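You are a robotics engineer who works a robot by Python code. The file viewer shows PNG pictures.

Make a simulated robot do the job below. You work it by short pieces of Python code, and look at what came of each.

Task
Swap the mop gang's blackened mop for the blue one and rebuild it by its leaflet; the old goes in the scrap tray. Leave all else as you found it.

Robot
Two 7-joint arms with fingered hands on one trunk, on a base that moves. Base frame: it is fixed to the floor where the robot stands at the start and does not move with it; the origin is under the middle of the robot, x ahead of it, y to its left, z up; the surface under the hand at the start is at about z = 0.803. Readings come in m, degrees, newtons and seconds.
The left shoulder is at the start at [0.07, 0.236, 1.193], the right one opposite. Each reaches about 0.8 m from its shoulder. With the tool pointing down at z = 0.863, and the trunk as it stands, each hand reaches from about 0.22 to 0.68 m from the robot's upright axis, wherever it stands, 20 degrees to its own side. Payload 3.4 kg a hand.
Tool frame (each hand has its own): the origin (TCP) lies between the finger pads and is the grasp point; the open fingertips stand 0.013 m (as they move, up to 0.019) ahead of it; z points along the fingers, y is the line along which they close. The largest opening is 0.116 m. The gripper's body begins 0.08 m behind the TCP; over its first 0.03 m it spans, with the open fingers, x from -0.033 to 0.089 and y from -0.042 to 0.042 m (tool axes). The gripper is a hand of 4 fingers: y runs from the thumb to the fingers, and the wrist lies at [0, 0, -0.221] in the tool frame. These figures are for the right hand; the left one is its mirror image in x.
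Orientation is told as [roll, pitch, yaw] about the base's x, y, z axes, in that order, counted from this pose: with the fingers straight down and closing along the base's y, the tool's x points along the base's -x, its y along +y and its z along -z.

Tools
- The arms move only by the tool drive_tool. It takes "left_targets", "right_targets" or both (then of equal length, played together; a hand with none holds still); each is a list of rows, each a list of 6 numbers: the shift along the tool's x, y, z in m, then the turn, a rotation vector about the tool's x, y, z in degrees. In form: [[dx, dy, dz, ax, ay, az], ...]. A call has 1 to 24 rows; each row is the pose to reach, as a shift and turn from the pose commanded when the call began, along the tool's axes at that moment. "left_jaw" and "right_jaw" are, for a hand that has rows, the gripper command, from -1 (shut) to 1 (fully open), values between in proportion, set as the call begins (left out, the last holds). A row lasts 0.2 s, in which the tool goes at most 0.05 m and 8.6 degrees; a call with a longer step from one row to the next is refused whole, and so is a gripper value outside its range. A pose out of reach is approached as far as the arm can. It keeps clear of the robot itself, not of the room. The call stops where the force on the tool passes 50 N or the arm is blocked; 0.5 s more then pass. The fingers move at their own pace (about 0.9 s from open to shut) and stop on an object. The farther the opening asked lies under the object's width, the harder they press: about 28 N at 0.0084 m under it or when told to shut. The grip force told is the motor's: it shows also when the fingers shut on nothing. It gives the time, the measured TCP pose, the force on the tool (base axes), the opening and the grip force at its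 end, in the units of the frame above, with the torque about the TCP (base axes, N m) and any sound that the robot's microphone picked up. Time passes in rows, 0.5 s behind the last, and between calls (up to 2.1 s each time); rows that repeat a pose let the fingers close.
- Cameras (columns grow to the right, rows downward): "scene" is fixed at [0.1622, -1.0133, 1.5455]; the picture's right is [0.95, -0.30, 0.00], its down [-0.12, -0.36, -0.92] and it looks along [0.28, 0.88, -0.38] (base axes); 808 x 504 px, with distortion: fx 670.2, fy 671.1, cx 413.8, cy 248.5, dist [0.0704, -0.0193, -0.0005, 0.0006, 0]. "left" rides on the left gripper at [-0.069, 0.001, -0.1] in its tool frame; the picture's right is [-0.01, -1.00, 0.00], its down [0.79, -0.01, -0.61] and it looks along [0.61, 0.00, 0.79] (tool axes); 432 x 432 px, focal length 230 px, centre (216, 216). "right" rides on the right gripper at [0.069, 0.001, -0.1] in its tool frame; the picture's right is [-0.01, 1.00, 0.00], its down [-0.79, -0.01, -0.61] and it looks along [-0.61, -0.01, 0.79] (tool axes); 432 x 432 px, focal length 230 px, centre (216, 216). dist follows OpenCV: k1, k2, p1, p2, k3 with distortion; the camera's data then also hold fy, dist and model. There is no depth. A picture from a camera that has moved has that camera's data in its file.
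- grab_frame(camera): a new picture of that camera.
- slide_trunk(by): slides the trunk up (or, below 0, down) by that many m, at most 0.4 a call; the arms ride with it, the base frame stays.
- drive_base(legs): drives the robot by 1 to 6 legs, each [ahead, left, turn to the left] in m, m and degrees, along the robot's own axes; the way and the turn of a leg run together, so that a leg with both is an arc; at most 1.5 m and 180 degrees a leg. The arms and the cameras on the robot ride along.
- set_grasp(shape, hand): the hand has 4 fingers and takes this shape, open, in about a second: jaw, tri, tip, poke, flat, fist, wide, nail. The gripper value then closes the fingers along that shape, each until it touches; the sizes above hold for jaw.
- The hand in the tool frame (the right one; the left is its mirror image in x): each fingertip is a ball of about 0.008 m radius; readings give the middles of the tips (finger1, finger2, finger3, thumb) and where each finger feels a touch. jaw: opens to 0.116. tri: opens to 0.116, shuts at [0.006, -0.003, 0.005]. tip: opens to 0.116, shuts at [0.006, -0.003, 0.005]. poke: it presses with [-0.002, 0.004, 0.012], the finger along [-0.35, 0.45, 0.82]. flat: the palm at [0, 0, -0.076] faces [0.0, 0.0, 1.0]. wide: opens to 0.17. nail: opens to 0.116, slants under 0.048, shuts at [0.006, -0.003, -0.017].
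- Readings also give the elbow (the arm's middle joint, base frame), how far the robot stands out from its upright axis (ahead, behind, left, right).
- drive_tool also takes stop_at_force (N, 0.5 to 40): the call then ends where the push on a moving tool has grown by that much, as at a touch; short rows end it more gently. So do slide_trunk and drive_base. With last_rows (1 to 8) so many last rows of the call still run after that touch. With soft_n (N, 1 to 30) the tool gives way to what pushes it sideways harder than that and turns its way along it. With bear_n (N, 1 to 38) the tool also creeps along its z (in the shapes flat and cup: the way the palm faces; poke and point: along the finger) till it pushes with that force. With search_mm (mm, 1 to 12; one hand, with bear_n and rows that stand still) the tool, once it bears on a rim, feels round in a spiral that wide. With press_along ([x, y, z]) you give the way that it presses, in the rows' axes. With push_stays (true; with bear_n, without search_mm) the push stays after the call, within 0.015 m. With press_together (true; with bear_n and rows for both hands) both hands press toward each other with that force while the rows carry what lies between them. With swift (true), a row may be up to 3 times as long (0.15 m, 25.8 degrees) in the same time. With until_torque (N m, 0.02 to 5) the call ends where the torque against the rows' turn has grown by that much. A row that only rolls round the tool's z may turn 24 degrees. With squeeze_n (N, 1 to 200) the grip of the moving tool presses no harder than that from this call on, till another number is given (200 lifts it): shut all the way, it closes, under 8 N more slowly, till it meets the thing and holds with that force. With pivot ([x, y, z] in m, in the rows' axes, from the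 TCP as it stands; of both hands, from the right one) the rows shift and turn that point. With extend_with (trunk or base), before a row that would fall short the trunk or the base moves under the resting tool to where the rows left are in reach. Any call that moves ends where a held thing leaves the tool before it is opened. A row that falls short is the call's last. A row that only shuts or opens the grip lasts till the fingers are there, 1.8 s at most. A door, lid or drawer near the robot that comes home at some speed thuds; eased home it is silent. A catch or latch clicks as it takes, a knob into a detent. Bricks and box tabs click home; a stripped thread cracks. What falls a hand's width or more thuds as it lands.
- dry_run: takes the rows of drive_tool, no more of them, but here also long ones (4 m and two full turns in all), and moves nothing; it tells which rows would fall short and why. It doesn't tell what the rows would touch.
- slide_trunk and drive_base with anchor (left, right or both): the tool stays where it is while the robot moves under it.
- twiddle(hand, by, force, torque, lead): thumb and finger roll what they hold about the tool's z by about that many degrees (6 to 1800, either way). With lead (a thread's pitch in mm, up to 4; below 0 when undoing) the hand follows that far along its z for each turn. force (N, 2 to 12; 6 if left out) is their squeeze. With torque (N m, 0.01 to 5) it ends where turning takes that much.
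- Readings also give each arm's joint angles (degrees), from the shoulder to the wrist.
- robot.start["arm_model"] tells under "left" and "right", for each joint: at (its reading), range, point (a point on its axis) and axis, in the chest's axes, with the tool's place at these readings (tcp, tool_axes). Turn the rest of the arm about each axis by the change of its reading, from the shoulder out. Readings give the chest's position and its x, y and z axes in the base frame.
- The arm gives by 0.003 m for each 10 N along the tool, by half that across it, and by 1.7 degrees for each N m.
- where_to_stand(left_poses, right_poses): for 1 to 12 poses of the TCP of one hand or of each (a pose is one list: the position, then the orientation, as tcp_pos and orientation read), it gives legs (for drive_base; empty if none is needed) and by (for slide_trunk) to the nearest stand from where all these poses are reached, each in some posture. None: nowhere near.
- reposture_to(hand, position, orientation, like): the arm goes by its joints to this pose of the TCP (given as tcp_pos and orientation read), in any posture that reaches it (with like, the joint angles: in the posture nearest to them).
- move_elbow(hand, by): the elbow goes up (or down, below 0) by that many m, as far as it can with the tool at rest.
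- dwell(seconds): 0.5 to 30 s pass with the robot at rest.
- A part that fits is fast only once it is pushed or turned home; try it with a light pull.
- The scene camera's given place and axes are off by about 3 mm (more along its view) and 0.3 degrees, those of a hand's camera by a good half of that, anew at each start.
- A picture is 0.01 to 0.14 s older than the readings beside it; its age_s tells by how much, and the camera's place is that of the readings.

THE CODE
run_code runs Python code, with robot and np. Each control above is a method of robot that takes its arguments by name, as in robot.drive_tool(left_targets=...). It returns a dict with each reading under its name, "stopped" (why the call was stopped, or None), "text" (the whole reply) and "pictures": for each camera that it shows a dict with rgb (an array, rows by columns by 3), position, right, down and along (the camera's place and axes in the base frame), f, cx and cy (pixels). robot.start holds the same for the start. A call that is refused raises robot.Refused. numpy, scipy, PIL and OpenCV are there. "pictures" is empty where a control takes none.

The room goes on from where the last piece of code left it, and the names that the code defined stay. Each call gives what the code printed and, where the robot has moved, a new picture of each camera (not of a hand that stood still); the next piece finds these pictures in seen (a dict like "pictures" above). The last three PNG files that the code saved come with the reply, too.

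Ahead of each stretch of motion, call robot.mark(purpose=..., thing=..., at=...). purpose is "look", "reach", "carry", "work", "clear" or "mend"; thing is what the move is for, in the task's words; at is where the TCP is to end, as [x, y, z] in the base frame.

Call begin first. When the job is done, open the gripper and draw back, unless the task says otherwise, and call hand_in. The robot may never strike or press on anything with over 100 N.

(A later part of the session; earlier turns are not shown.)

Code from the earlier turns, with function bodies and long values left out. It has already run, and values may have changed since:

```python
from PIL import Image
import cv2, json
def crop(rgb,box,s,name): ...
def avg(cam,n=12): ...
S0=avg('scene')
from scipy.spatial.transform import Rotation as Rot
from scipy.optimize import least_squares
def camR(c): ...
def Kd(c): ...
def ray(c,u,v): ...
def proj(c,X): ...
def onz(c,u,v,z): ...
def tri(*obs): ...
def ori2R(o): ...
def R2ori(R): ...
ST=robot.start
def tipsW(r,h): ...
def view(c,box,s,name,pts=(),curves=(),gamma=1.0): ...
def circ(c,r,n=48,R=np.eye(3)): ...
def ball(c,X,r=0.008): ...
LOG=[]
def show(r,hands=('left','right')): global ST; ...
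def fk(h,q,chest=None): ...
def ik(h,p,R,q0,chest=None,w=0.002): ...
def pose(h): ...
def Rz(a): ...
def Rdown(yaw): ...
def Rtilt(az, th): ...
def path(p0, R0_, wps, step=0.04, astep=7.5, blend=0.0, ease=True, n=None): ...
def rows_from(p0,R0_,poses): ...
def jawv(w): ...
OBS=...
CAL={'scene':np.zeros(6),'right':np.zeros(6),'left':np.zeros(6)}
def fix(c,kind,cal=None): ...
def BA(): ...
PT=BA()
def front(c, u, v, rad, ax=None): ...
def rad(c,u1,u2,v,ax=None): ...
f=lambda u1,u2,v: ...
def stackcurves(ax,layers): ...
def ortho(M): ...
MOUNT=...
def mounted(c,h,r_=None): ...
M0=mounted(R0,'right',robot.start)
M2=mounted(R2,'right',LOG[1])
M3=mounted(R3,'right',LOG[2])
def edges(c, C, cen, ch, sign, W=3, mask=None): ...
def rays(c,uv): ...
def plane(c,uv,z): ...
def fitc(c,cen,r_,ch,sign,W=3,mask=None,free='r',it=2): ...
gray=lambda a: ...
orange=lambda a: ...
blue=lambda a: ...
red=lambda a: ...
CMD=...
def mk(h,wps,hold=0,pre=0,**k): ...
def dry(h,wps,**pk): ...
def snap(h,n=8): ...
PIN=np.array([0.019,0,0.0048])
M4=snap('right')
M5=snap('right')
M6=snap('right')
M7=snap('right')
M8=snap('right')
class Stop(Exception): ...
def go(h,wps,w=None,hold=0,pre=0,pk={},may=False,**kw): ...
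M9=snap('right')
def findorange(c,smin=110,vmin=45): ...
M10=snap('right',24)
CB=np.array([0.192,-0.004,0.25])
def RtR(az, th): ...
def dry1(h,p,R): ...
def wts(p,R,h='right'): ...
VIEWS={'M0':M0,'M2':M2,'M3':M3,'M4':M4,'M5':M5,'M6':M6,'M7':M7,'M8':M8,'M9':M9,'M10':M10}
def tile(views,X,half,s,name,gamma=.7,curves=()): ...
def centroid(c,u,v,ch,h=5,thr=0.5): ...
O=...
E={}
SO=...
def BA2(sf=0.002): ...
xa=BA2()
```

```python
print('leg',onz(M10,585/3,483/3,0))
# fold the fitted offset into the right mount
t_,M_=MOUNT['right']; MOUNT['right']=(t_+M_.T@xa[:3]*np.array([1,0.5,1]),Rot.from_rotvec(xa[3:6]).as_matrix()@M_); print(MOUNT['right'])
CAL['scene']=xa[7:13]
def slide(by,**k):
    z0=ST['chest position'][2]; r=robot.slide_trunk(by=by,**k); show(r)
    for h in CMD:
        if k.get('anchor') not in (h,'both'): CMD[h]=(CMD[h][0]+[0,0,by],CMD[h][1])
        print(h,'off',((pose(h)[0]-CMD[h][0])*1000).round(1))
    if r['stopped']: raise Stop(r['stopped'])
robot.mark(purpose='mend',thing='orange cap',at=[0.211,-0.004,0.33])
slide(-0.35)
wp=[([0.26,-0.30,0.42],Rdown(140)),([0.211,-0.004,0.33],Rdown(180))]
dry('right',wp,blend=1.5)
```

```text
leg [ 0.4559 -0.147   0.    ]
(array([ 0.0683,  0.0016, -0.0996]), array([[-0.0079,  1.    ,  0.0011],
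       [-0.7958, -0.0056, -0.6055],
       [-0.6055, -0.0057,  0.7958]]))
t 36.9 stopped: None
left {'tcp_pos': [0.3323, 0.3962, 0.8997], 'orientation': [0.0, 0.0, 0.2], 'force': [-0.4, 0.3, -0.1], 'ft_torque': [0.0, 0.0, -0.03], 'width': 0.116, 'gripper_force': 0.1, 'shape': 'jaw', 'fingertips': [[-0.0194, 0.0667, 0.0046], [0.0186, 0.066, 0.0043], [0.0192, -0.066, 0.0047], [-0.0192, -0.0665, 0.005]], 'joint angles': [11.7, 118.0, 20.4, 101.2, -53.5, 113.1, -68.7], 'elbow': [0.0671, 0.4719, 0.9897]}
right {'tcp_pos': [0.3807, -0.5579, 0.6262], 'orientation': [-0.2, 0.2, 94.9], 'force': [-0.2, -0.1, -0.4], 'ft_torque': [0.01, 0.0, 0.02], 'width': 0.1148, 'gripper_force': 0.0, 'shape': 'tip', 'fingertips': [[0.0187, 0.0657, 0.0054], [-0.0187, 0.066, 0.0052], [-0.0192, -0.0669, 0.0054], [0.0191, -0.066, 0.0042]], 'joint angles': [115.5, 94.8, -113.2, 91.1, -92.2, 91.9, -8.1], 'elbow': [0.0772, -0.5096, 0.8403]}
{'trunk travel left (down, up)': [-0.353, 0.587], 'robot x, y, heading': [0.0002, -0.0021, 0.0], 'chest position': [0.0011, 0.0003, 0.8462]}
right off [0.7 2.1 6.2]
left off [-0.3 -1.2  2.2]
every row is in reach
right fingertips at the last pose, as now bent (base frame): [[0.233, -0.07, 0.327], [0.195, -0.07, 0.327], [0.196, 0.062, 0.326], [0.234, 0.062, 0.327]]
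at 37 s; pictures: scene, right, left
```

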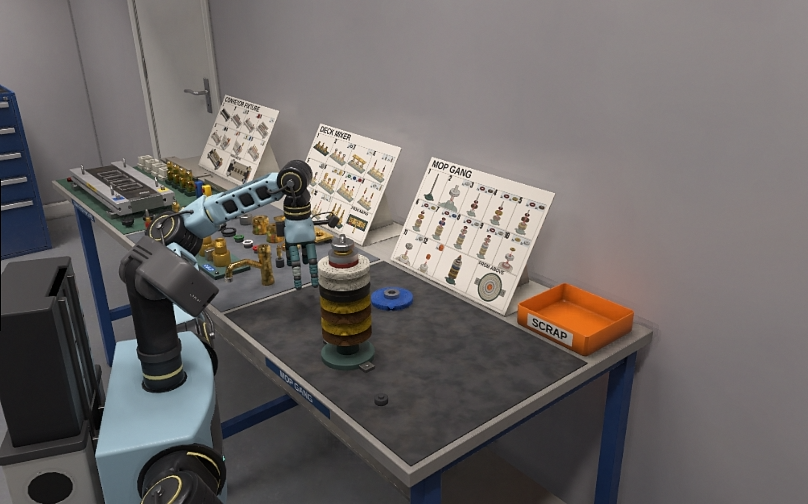

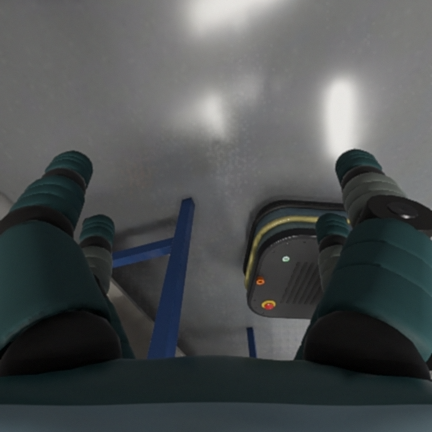

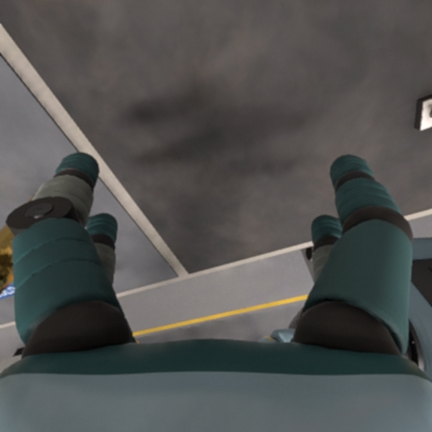

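```python
M11=snap('right',24); M10=mounted(M10['given'],'right',[l for l in LOG if l.get('clock')==32.0][0])
view(M11,(246,268,276,314),24,'a.png',gamma=.7)
uv=centroid(M11,260.5,282,orange); uv10=centroid(M10,248,216,orange); print(uv,uv10,tri((M11,*uv),(M10,*uv10)))
print('green',tri((M11,*centroid(M11,286,259,gray,4)),(M10,*centroid(M10,266,197,gray,4))))
Image.fromarray(avg('scene',4)['rgb']).resize((1616,1008),Image.BICUBIC).save('b.png')
```

```text
right noise 3.38692193369574
(np.float64(260.4089068825911), np.float64(281.414979757085)) (np.float64(248.07834394904458), np.float64(216.5140127388535)) (array([ 0.197 , -0.0211,  0.2593]), [array([-0.39,  0.06]), array([ 0.28, -0.05])])
green (array([ 0.1373, -0.1221,  0.2497]), [array([-0.16,  0.04]), array([ 0.11, -0.04])])
scene noise 0.6029781521724785
at 37 s; pictures: a.png, b.png
```

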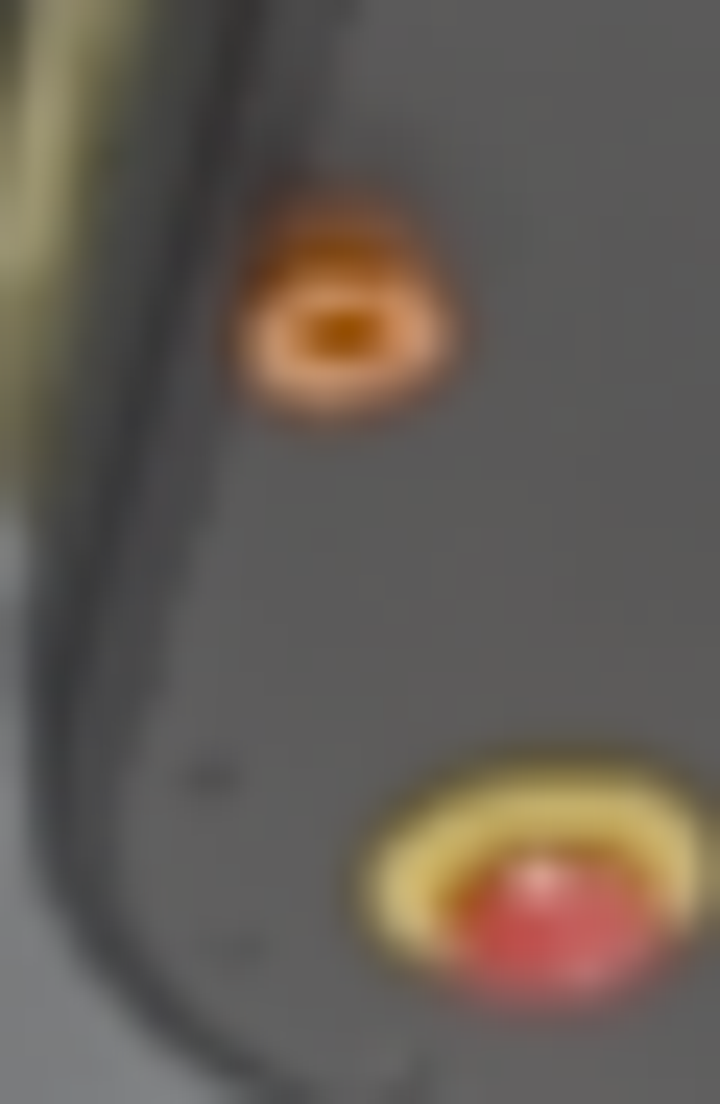

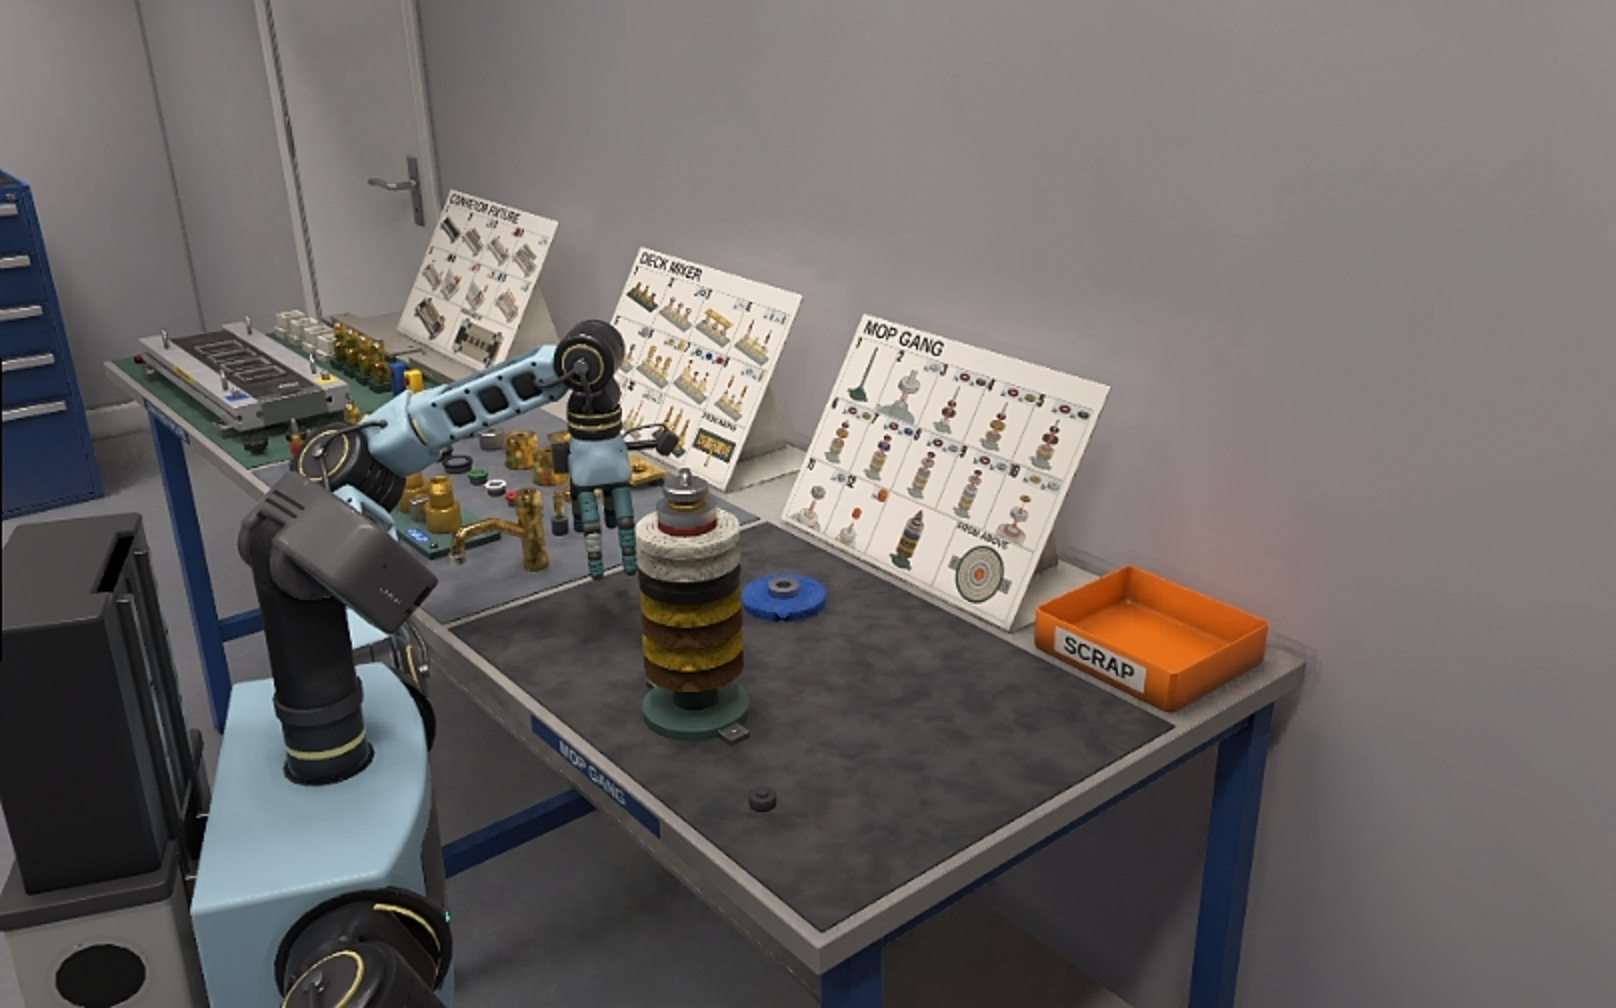

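```python
CB=np.array([0.197,-0.021,0.259]); PIN2=np.array([-0.019,0,0.0048])
Q=Rdown(180)
r=go('right',[([0.27,-0.30,0.42],Rdown(140)),(np.r_[CB[:2],0.31]-Q@PIN2-[0.003,0,0],Q)],w=0.042,pk=dict(blend=1.5))
M12=snap('right',12);T=tipsW(ST,'right');print(T)
view(M12,(126,110,306,290),6,'b.png',pts=list(T)+[CB],gamma=.7)
```

```text
18 rows
t 41.7 stopped: None
right {'tcp_pos': [0.2154, -0.023, 0.3169], 'orientation': [0.5, 0.2, 179.7], 'force': [-0.3, -1.0, -0.1], 'ft_torque': [0.02, 0.0, -0.01], 'width': 0.0415, 'gripper_force': 0.0, 'shape': 'tip', 'fingertips': [[0.0194, 0.0289, 0.0048], [-0.0189, 0.0294, 0.0041], [-0.0192, -0.0292, 0.0052], [0.0193, -0.0285, 0.0055]], 'joint angles': [55.8, 14.6, -121.7, 103.8, -136.6, 66.3, 20.0], 'elbow': [0.2851, -0.28, 0.681]}
{"right joints allow a turn about the tool's z of": [180.0, -210.0], 'trunk travel left (down, up)': [-0.353, 0.587], 'robot x, y, heading': [0.0002, -0.0021, 0.0], 'chest position': [0.0013, 0.0013, 0.8476]}
  off command, mm [ 2.4 -2.   2.1]
right noise 2.7223232359935463
[[ 0.2347 -0.052   0.3124]
 [ 0.1964 -0.0523  0.313 ]
 [ 0.1964  0.0063  0.3114]
 [ 0.2349  0.0053  0.3112]]
at 42 s; pictures: scene, right, b.png
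```

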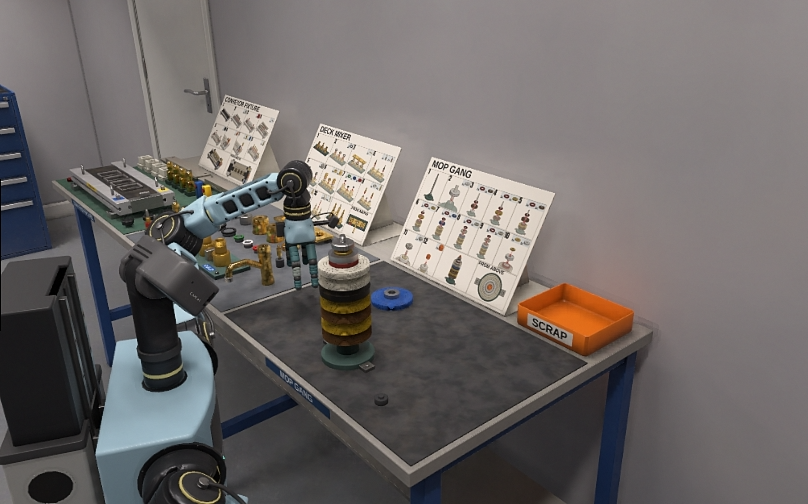

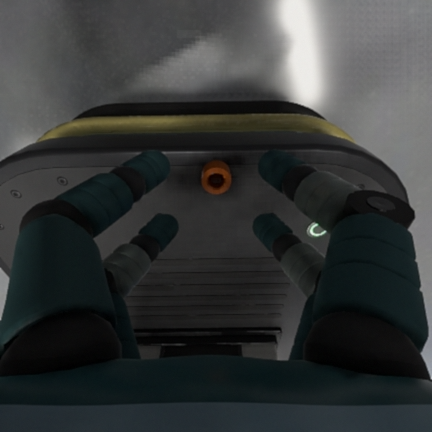

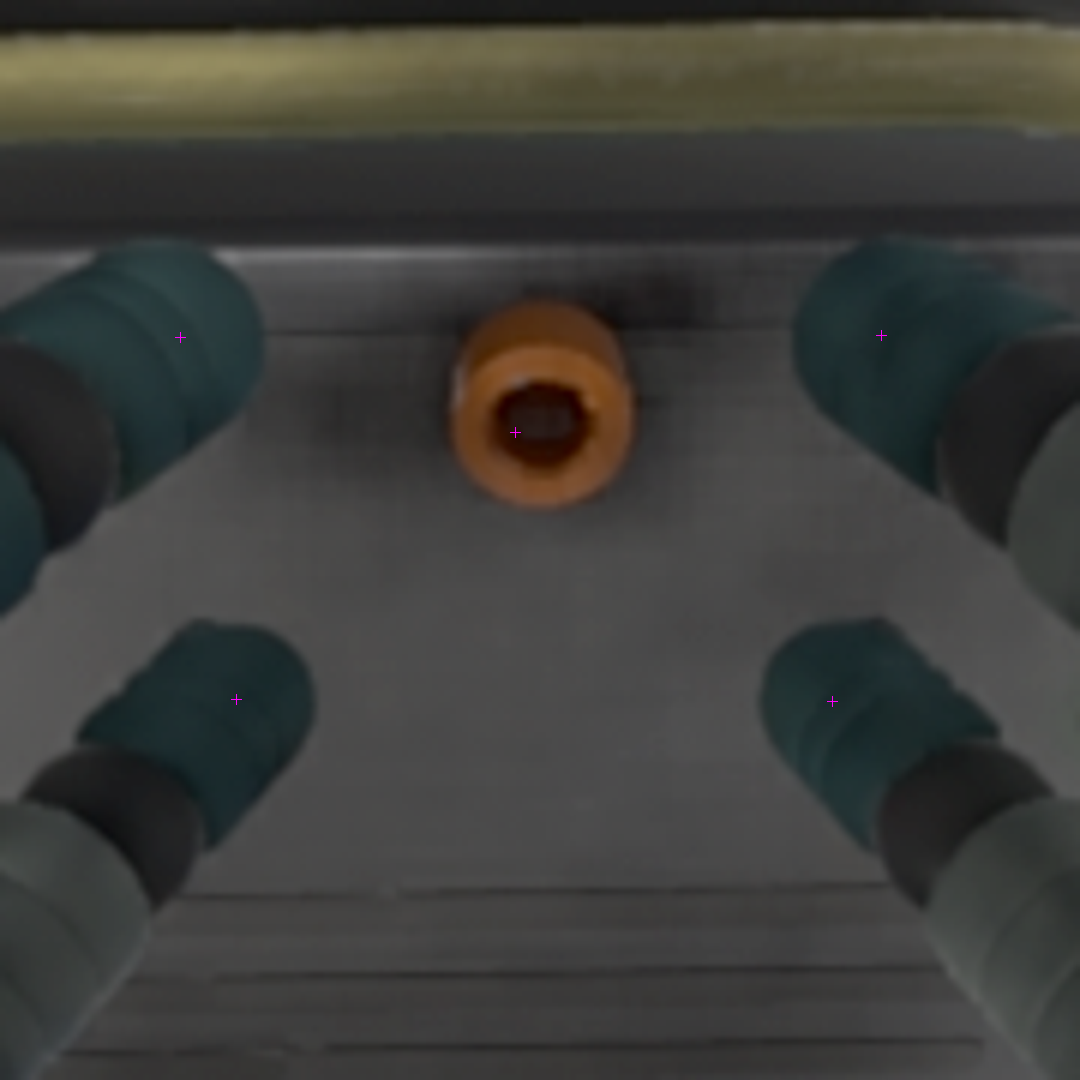

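```python
for z in (0.262,0.2655,0.269):
    c0=onz(M12,126+543/6,110+426/6,z); print(z,c0,fitc(M12,c0,.0107,lambda a:a[...,0],-1,W=2))
print(tri((M12,126+543/6,110+426/6),(M11,246+340/24,268+337/24),(M10,248.3,216.6)))
print(robot.dry_run(right_targets=[[0,0,0,0,0,0]])['text'])
for dz in (0.05,0.054,0.056,0.058,0.06): print(dz,robot.dry_run(right_targets=[[0,0,dz/2,0,0,0],[0,0,dz,0,0,0]])['text'])
```

```text
0.262 [ 0.1995 -0.0245  0.262 ] (array([ 0.1991, -0.0244,  0.262 ]), 0.01129, 120, 0.06)
0.2655 [ 0.2014 -0.0245  0.2655] (array([ 0.201 , -0.0244,  0.2655]), 0.01104, 120, 0.07)
0.269 [ 0.2033 -0.0245  0.269 ] (array([ 0.203 , -0.0244,  0.269 ]), 0.01079, 120, 0.08)
(array([ 0.1987, -0.0241,  0.2635]), [array([-0.45,  2.01]), array([-0.28, -0.09]), array([-0.1 , -0.13])])
every row is in reach
right fingertips at the last pose, as now bent (base frame): [[0.235, -0.05, 0.311], [0.197, -0.05, 0.311], [0.198, 0.008, 0.311], [0.236, 0.008, 0.311]]
0.05 every row is in reach
right fingertips at the last pose, as now bent (base frame): [[0.235, -0.05, 0.262], [0.197, -0.05, 0.261], [0.198, 0.008, 0.261], [0.236, 0.008, 0.261]]
0.054 every row is in reach
right fingertips at the last pose, as now bent (base frame): [[0.235, -0.05, 0.258], [0.197, -0.05, 0.257], [0.198, 0.008, 0.257], [0.236, 0.008, 0.257]]
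0.056 every row is in reach
right fingertips at the last pose, as now bent (base frame): [[0.235, -0.05, 0.256], [0.197, -0.05, 0.255], [0.198, 0.008, 0.255], [0.236, 0.008, 0.255]]
0.058 right hand would fall short: row 2 (row 2: the arm would meet the robot's body; short by 0.004 m and 0.0 degrees; no clear posture reaches the last pose from here; it does with the base -0.071 m ahead and 0.071 to the left; with extend_with the robot looks for a place from which the rows are in reach)
right fingertips at the last pose, as now bent (base frame): [[0.235, -0.05, 0.254], [0.197, -0.05, 0.253], [0.198, 0.008, 0.253], [0.236, 0.008, 0.253]]
0.06 right hand would fall short: row 2 (row 2: the arm would meet the robot's body; short by 0.005 m and 0.0 degrees; no clear posture reaches the last pose from here; it does with the base -0.071 m ahead and 0.071 to the left; with extend_with the robot looks for a place from which the rows are in reach)
right fingertips at the last pose, as now bent (base frame): [[0.235, -0.05, 0.252], [0.197, -0.05, 0.251], [0.198, 0.008, 0.251], [0.236, 0.008, 0.251]]
at 42 s; pictures: scene
```

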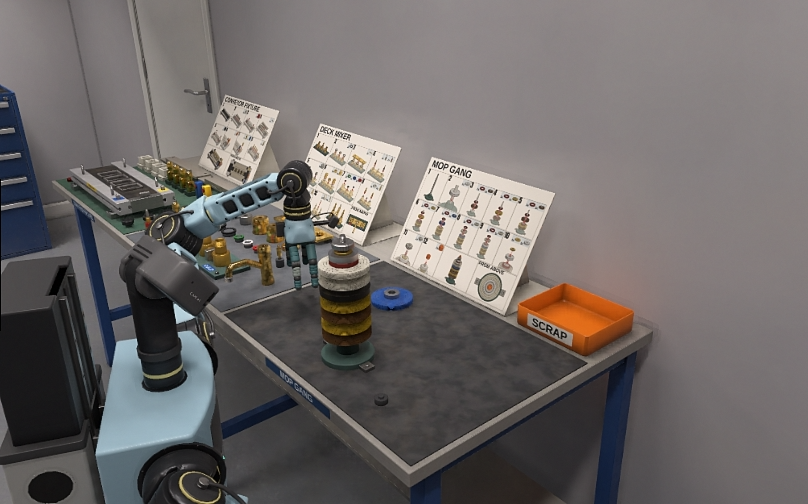

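```python
p,Q=CMD['right']
r=go('right',[(p+[0.0038,-0.002,-0.052],Q)],pk=dict(step=0.02))
M13=snap('right',12);T=tipsW(ST,'right');print(T,T[1:3].mean(0))
for z in (0.260,0.263,0.266,0.269):
    o=[]
    for c in (M12,M13):
        c0=onz(M12,126+543/6,110+426/6,z) if c is M12 else onz(M13,*proj(M13,[0.201,-0.0244,0.2655])[0],z)
        o.append(fitc(c,c0,.011,lambda a:a[...,0],-1,W=3))
    print(z,o)
view(M13,(156,160,276,280),9,'b.png',pts=list(T)+[[0.201,-0.0244,0.2655]],curves=[circ([0.201,-0.0244,0.2655],.011),circ([0.201,-0.0244,0.2525],.011)],gamma=.6)
```

```text
4 rows
t 43.0 stopped: None
right {'tcp_pos': [0.2197, -0.0249, 0.2626], 'orientation': [0.5, 0.1, 179.8], 'force': [0.1, 0.2, -0.2], 'ft_torque': [-0.01, 0.0, -0.02], 'width': 0.0415, 'gripper_force': 0.0, 'shape': 'tip', 'fingertips': [[0.0194, 0.0289, 0.0048], [-0.0189, 0.0294, 0.0041], [-0.0192, -0.0292, 0.0052], [0.0193, -0.0285, 0.0055]], 'joint angles': [50.1, 11.6, -123.4, 91.0, -138.4, 59.2, 16.6], 'elbow': [0.2682, -0.2667, 0.6634]}
{"right joints allow a turn about the tool's z of": [190.0, -200.0], 'trunk travel left (down, up)': [-0.353, 0.587], 'robot x, y, heading': [0.0002, -0.0021, 0.0], 'chest position': [0.0012, 0.0013, 0.8476]}
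  off command, mm [ 2.9 -1.9 -0.2]
right noise 2.5306817479147097
[[ 0.239  -0.0539  0.2581]
 [ 0.2007 -0.0543  0.2587]
 [ 0.2006  0.0043  0.2571]
 [ 0.2391  0.0035  0.2569]] [ 0.2007 -0.025   0.2579]
0.26 [(array([ 0.1981, -0.0244,  0.26  ]), 0.01144, 120, 0.08), (array([ 0.1963, -0.0242,  0.26  ]), 0.01167, 120, 0.06)]
0.263 [(array([ 0.1997, -0.0244,  0.263 ]), 0.01122, 120, 0.08), (array([ 0.199 , -0.0242,  0.263 ]), 0.01133, 120, 0.06)]
0.266 [(array([ 0.2013, -0.0244,  0.266 ]), 0.01101, 120, 0.08), (array([ 0.2016, -0.0243,  0.266 ]), 0.01099, 120, 0.06)]
0.269 [(array([ 0.203 , -0.0244,  0.269 ]), 0.01079, 120, 0.07), (array([ 0.2043, -0.0243,  0.269 ]), 0.01065, 120, 0.06)]
at 43 s; pictures: scene, right, b.png
```

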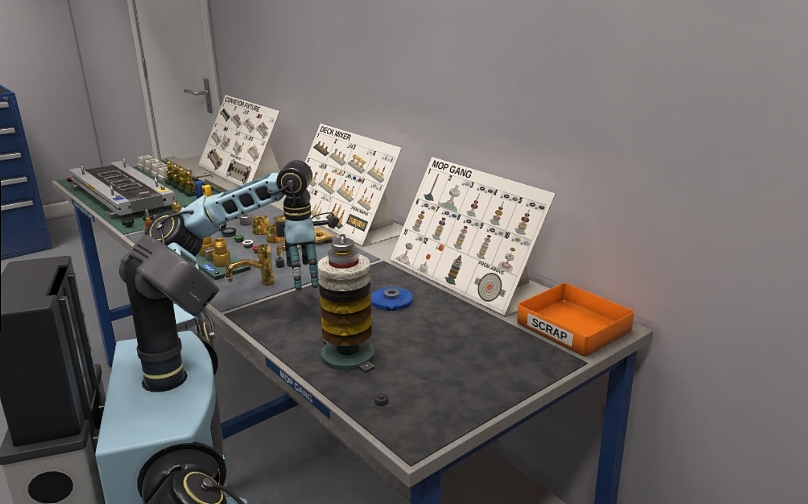

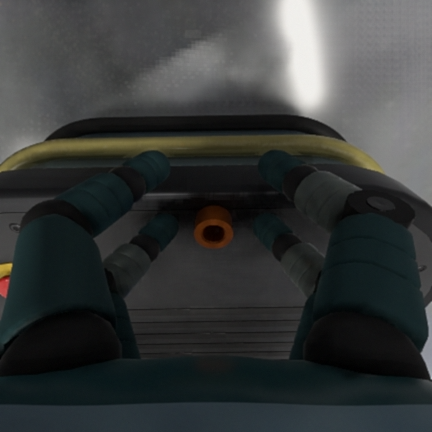

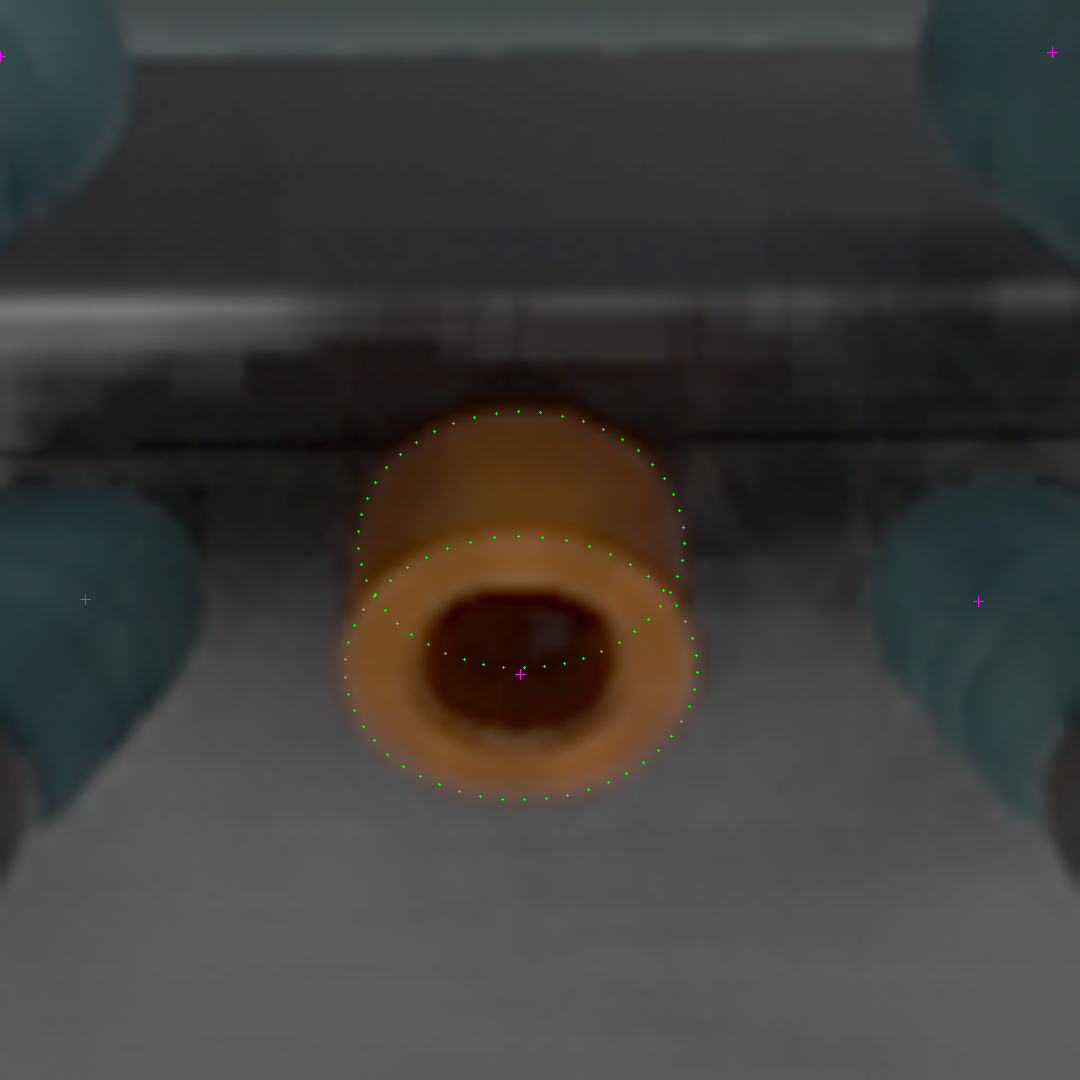

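```python
def rimfit(c,X,r_=0.011):
    cen,rr,n,e=fitc(c,X,r_,lambda a:a[...,0],-1,W=3,free='z'); p,Q=c['tcp']; return cen,Q.T@(cen-p),n,e
r=go('right',[],w=0.0,pre=1,squeeze_n=4)
M14=snap('right',8); print(rimfit(M14,[0.201,-0.0244,0.2655]))
a=view(M14,(156,170,276,280),6,None,gamma=.6)
if r.get('right_touch') and sum(t is not None for t in r['right_touch'])>=2:
    p,Q=CMD['right']
    r=go('right',[(p+[0,0,0.02],Q)],pk=dict(n=2))
    M15=snap('right',8); print(rimfit(M15,[0.201,-0.0244,0.2855]))
    a=np.hstack([a,view(M15,(156,170,276,280),6,None,gamma=.6)])
Image.fromarray(a).save('b.png')
```

```text
1 rows
t 45.2 stopped: None
right {'tcp_pos': [0.2199, -0.0251, 0.2626], 'orientation': [0.5, 0.2, 179.7], 'force': [-0.3, -0.3, 0.0], 'mean force': [0.2, 0.07, 0.25], 'ft_torque': [-0.01, 0.0, 0.01], 'width': 0.0053, 'gripper_force': 3.7, 'shape': 'tip', 'fingertips': [[0.0189, 0.0071, 0.004], [-0.0188, 0.0181, 0.0049], [-0.0193, -0.0141, 0.004], [0.0187, -0.006, 0.004]], 'touch': [None, [-0.0184, 0.0119, 0.0039], [-0.02, -0.0098, 0.0054], None], 'joint angles': [50.1, 11.6, -123.4, 91.0, -138.5, 59.2, 16.6], 'elbow': [0.2682, -0.2667, 0.6634]}
{"right joints allow a turn about the tool's z of": [180.0, -200.0], 'trunk travel left (down, up)': [-0.353, 0.587], 'robot x, y, heading': [0.0002, -0.0021, 0.0], 'chest position': [0.0013, 0.0013, 0.8476]}
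  off command, mm [ 3.1 -2.1 -0.2]
right noise 3.5697707823485216
(array([ 0.2005, -0.0265,  0.266 ]), array([-0.0194,  0.0015, -0.0035]), 120, 0.09)
2 rows
t 46.2 stopped: None
right {'tcp_pos': [0.2192, -0.0261, 0.286], 'orientation': [0.5, 0.2, 179.7], 'force': [-0.6, 0.1, -0.5], 'ft_torque': [-0.03, -0.02, -0.02], 'width': 0.0049, 'gripper_force': 4.2, 'shape': 'tip', 'fingertips': [[0.0189, 0.0071, 0.004], [-0.0194, 0.0176, 0.0048], [-0.0198, -0.0159, 0.0062], [0.0187, -0.006, 0.004]], 'touch': [None, [-0.0188, 0.0122, 0.0056], [-0.0207, -0.009, 0.0045], None], 'joint angles': [52.3, 13.1, -122.6, 96.3, -137.9, 62.2, 17.7], 'elbow': [0.2757, -0.2746, 0.6689]}
{"right joints allow a turn about the tool's z of": [180.0, -210.0], 'trunk travel left (down, up)': [-0.353, 0.587], 'robot x, y, heading': [0.0002, -0.0021, 0.0], 'chest position': [0.0013, 0.0013, 0.8476]}
  off command, mm [ 2.4 -3.1  3.2]
right noise 2.773459503535967
(array([ 0.1991, -0.0268,  0.2885]), array([-0.0201,  0.0009, -0.0026]), 118, 0.09)
at 46 s; pictures: scene, right, b.png
```

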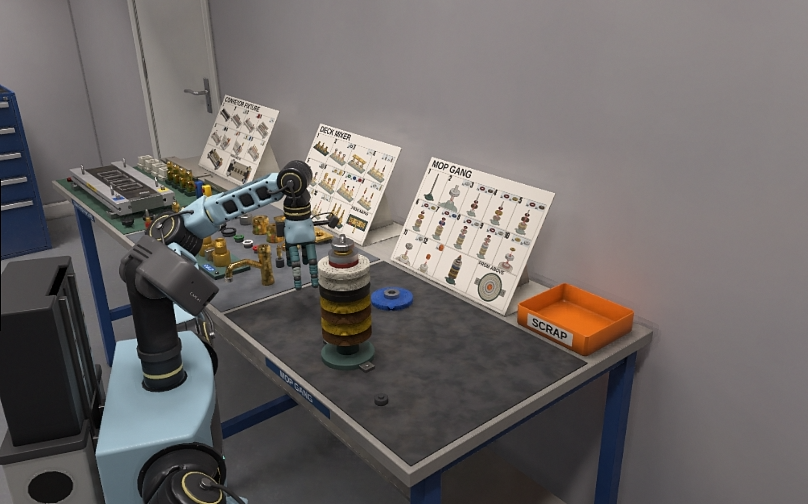

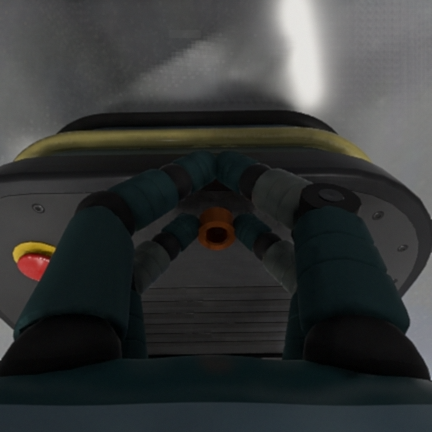

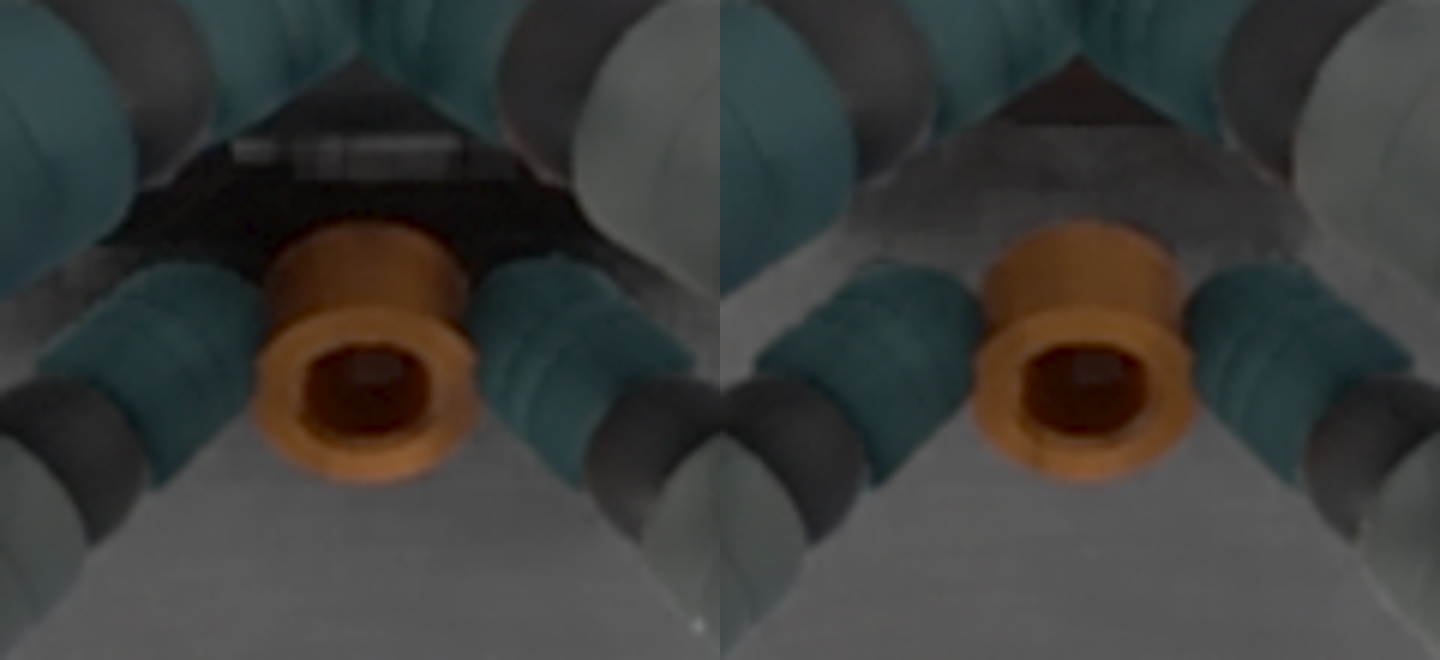

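```python
NT=np.array([[0.919,0.394],[-0.394,0.919]])
def nt(p): return NT@np.array(p[:2])
def b_(n,t): return NT.T@np.array([n,t])
print('mat corner',nt([0.4096,-0.1861]),'table corner',nt(onz(mounted(M9['given'],'right',[l for l in LOG if l.get('clock')==28.4][0]),672/3,101/3,0.803)))
def RtU(az,th): return Rz(az)@Rot.from_euler('y',-th,degrees=True).as_matrix()@Rdown(180)
q0=ST['right_joint angles']
for (n_,t_,az) in ((0.385,-0.27,40),(0.385,-0.27,70),(0.385,-0.27,100),(0.40,-0.265,113),(0.38,-0.22,35)):
    X=np.r_[b_(n_,t_),0.817]
    for th in (0,82):
        R=RtU(az,th);p=X-R@PIN2; q,e=ik('right',p,R,[100,60,-100,100,-90,70,0]); J=fk('right',q)[2]
        print(n_,t_,az,th,q.round(0),round(e,1),J[3],J[5],'|',dry1('right',p,R).split('\n')[0][:150])
```

```text
mat corner [ 0.3031 -0.3324] table corner [ 0.2934 -0.3441]
0.385 -0.27 40 0 [113.  24. -86.  81. -71. 106. -69.] 0.0 [ 0.3091 -0.3227  0.9502] [ 0.4748 -0.0844  1.0432] | every row is in reach
0.385 -0.27 40 82 [  62.   77.  -56.  142. -140.   28.  -38.] 18.5 [ 0.1502 -0.4981  0.8229] [ 0.3112 -0.2437  0.8706] | right hand would fall short: row 1 (row 1: joint 4, 5 at its end (1 is at the shoulder); short by 0.345 m and 50.0 degrees; the last pose is in reach 
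0.385 -0.27 70 0 [111.  24. -84.  83. -72. 107. -97.] 0.0 [ 0.3109 -0.322   0.9462] [ 0.4667 -0.0787  1.0432] | every row is in reach
0.385 -0.27 70 82 [  29.   58.  -15.  124.  -65.   45. -125.] 0.0 [ 0.1655 -0.4649  0.7287] [ 0.3845 -0.3045  0.8672] | right hand would fall short: row 1 (row 1: joint 4 at its end (1 is at the shoulder); short by 0.34 m and 58.0 degrees; another posture of the arm rea
0.385 -0.27 100 0 [ 110.   25.  -81.   86.  -72.  108. -125.] 0.0 [ 0.3115 -0.3256  0.9416] [ 0.457  -0.0778  1.0432] | every row is in reach
0.385 -0.27 100 82 [  50.   44.  -30.   94.  -44.   79. -149.] 0.0 [ 0.2435 -0.417   0.7357] [ 0.4986 -0.3144  0.8672] | every row is in reach
0.4 -0.265 113 0 [ 110.   22.  -81.   82.  -73.  108. -139.] 0.0 [ 0.3156 -0.314   0.9412] [ 0.4646 -0.0685  1.0432] | every row is in reach
0.4 -0.265 113 82 [  62.   34.  -37.   75.  -42.   94. -156.] 0.0 [ 0.288  -0.3745  0.7553] [ 0.5585 -0.2897  0.8672] | every row is in reach
0.38 -0.22 35 0 [113.  19. -85.  83. -69. 105. -58.] 0.0 [ 0.314  -0.2991  0.9553] [ 0.4515 -0.0417  1.0432] | every row is in reach
0.38 -0.22 35 82 [  65.   58.  -58.  142. -151.   50.  -31.] 45.9 [ 0.2241 -0.457   0.7934] [ 0.3023 -0.1753  0.8796] | right hand would fall short: row 1 (row 1: joint 4 at its end (1 is at the shoulder); short by 0.323 m and 48.0 degrees; the last pose is in reach wit
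at 46 s; pictures: scene
```

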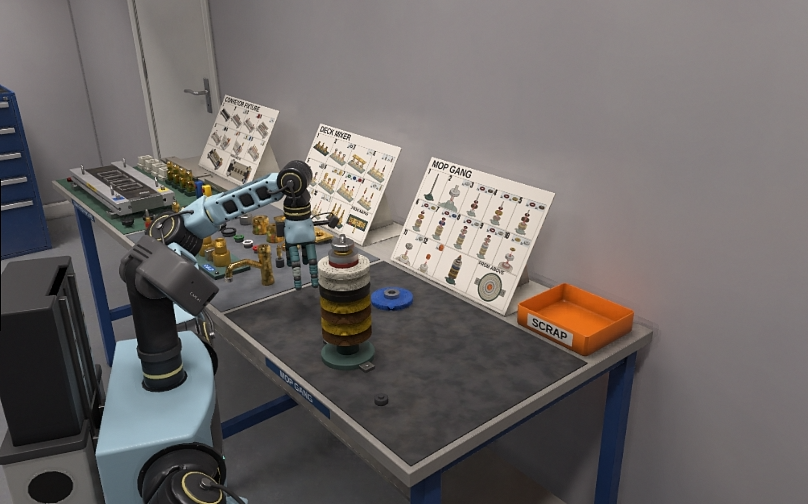

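```python
XC=np.r_[b_(0.385,-0.27),0.817]; print(XC)
def at(X,R,pin): return (np.array(X)-R@pin,R)
wp=[([0.28,-0.22,0.55],RtU(30,0)),([0.31,-0.27,0.88],RtU(75,15)),at(XC+[0,0,0.05],RtU(100,62),PIN2)]
pk=dict(step=0.047,astep=8.2,blend=1.2)
rows,_=mk('right',wp,**pk);print(len(rows)); t=robot.dry_run(right_targets=rows)['text'];print(t)
if t.startswith('every'):
    robot.mark(purpose='mend',thing='orange cap',at=list(map(float,wp[-1][0])))
    r=go('right',wp,pk=pk)
    M16=snap('right',8); view(M16,(156,170,276,280),6,'b.png',gamma=.6)
```

```text
[ 0.4602 -0.0964  0.817 ]
22
right hand would fall short: row 7, 8, 9, 10, 11, 12, 13, 14, 15, 16, 17, 18 (row 7: joint 4 at its end (1 is at the shoulder); short by 0.008 m and 1.0 degrees; another posture of the arm reaches the last pose; with extend_with the robot looks for a place from which the rows are in reach)
right fingertips at the last pose, as now bent (base frame): [[0.467, -0.075, 0.903], [0.48, -0.09, 0.869], [0.447, -0.096, 0.869], [0.454, -0.077, 0.903]]
at 46 s; pictures: scene
```

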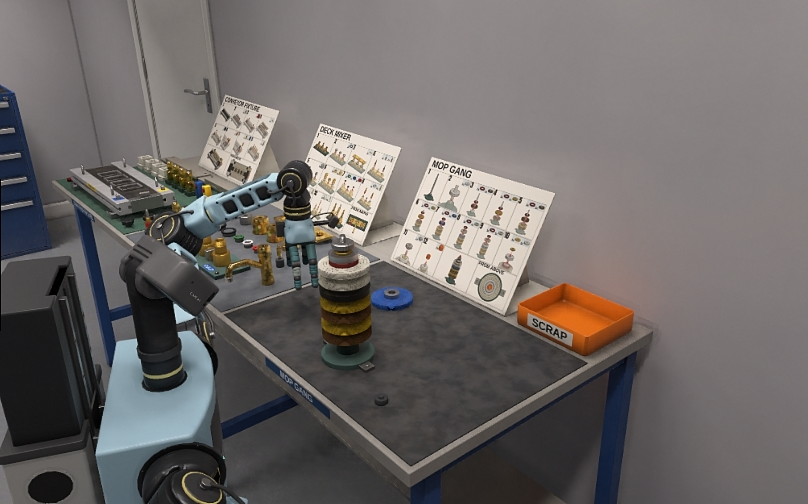

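```python
wp=[([0.34,-0.35,0.55],RtU(45,0)),([0.38,-0.33,0.885],RtU(85,25)),at(XC+[0,0,0.05],RtU(100,62),PIN2)]
pk=dict(step=0.047,astep=8.2,blend=1.2)
rows,_=mk('right',wp,**pk);print(len(rows)); t=robot.dry_run(right_targets=rows)['text'];print(t)
if t.startswith('every'):
    robot.mark(purpose='mend',thing='orange cap',at=list(map(float,wp[-1][0])))
    r=go('right',wp,pk=pk)
    M16=snap('right',8); view(M16,(156,170,276,280),6,'b.png',gamma=.6)
```

```text
23
every row is in reach
right fingertips at the last pose, as now bent (base frame): [[0.467, -0.075, 0.903], [0.48, -0.09, 0.869], [0.447, -0.096, 0.869], [0.454, -0.077, 0.903]]
23 rows
t 51.6 stopped: None
right {'tcp_pos': [0.4622, -0.0889, 0.8866], 'orientation': [-0.1, 61.6, -80.4], 'force': [-0.3, -1.1, 0.5], 'ft_torque': [-0.03, -0.01, 0.01], 'width': 0.005, 'gripper_force': 4.2, 'shape': 'tip', 'fingertips': [[0.0189, 0.0071, 0.004], [-0.0195, 0.0173, 0.0042], [-0.0186, -0.0149, 0.0046], [0.0187, -0.006, 0.004]], 'touch': [None, [-0.0184, 0.012, 0.0039], [-0.0196, -0.0093, 0.0059], None], 'joint angles': [105.4, 53.3, -85.2, 89.9, -27.3, 74.6, -150.5], 'elbow': [0.2497, -0.4366, 0.8993]}
{"right joints allow a turn about the tool's z of": [350.0, -30.0], 'trunk travel left (down, up)': [-0.353, 0.587], 'robot x, y, heading': [0.0002, -0.0021, 0.0], 'chest position': [0.0026, -0.0001, 0.8485]}
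  off command, mm [2.8 2.9 0.6]
right noise 3.9271967959566205
at 52 s; pictures: scene, right, b.png
```

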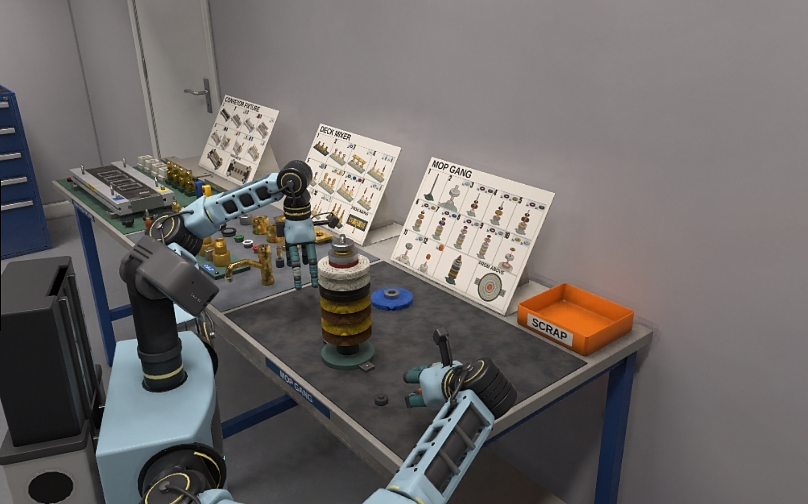

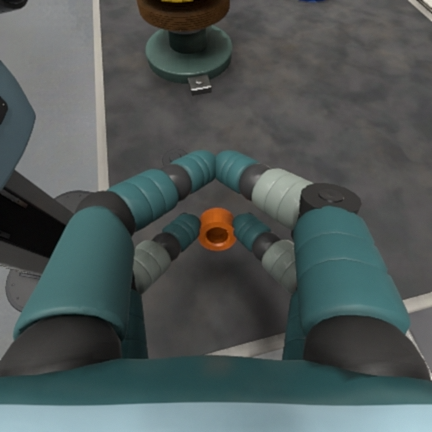

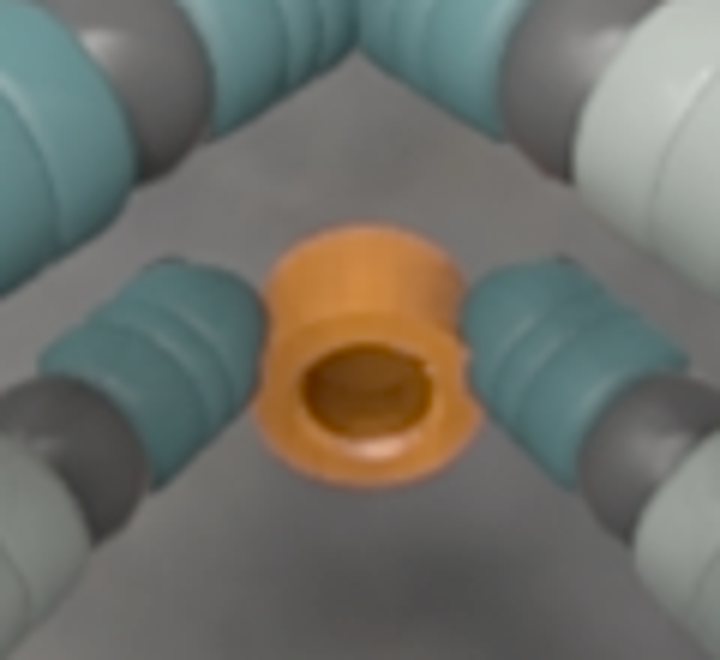

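```python
Q=RtU(100,82)
r=go('right',[at(XC+[0,0,0.009],Q,PIN2)],pk=dict(step=0.02))
r=go('right',[at(XC+[0,0,-0.004],Q,PIN2)],pk=dict(n=5,ease=False),stop_at_force=1.5,may=True)
T=tipsW(ST,'right');print(T[1:3].mean(0))
M17=snap('right',8); view(M17,(156,170,276,280),6,'b.png',gamma=.8)
view(avg('scene',4),(385,375,465,440),10,'a.png',gamma=.7)
```

```text
4 rows
t 53.5 stopped: None
right {'tcp_pos': [0.4647, -0.0955, 0.8482], 'orientation': [-2.3, 81.3, -82.5], 'force': [-0.6, -0.7, 0.2], 'ft_torque': [0.01, 0.01, -0.01], 'width': 0.005, 'gripper_force': 4.0, 'shape': 'tip', 'fingertips': [[0.0189, 0.0071, 0.004], [-0.0195, 0.0173, 0.0042], [-0.0186, -0.0149, 0.0046], [0.0187, -0.006, 0.004]], 'touch': [None, [-0.0194, 0.0122, 0.0042], [-0.0198, -0.0096, 0.0054], None], 'joint angles': [90.0, 59.4, -83.9, 93.4, -11.6, 67.1, -169.4], 'elbow': [0.2348, -0.4573, 0.8473]}
{"right joints allow a turn about the tool's z of": [360.0, -10.0], 'trunk travel left (down, up)': [-0.353, 0.587], 'robot x, y, heading': [0.0002, -0.0021, 0.0], 'chest position': [0.0023, -0.0004, 0.8464]}
  off command, mm [4.1 3.  2.7]
5 rows
t 55.3 stopped: stopped in row 5 (right hand): the force on the tool changed by as much as was asked; the commanded pose now lies on the row's line, as far along as the tool got
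right {'tcp_pos': [0.4641, -0.0958, 0.8371], 'orientation': [-2.2, 81.3, -82.4], 'force': [0.0, 0.8, 1.5], 'ft_torque': [-0.01, 0.01, -0.01], 'width': 0.005, 'gripper_force': 4.0, 'shape': 'tip', 'fingertips': [[0.0189, 0.0071, 0.004], [-0.0195, 0.0173, 0.0042], [-0.0186, -0.0149, 0.0046], [0.0187, -0.006, 0.004]], 'touch': [None, [-0.0198, 0.012, 0.0038], [-0.0195, -0.0089, 0.0057], None], 'joint angles': [84.2, 59.2, -78.1, 93.8, -14.9, 67.3, -168.4], 'elbow': [0.2338, -0.4543, 0.8374]}
{"right joints allow a turn about the tool's z of": [360.0, -10.0], 'trunk travel left (down, up)': [-0.353, 0.587], 'robot x, y, heading': [0.0002, -0.0021, 0.0], 'chest position': [0.0022, -0.0005, 0.8466], 'stopped in row 5 (right hand)': "the force on the tool changed by as much as was asked; the commanded pose now lies on the row's line, as far along as the tool got"}
  off command, mm [3.5 2.7 4.6]
[ 0.4649 -0.0942  0.8176]
right noise 4.6467422040354265
scene noise 0.6031305042587003
at 55 s; pictures: scene, right, b.png, a.png
```

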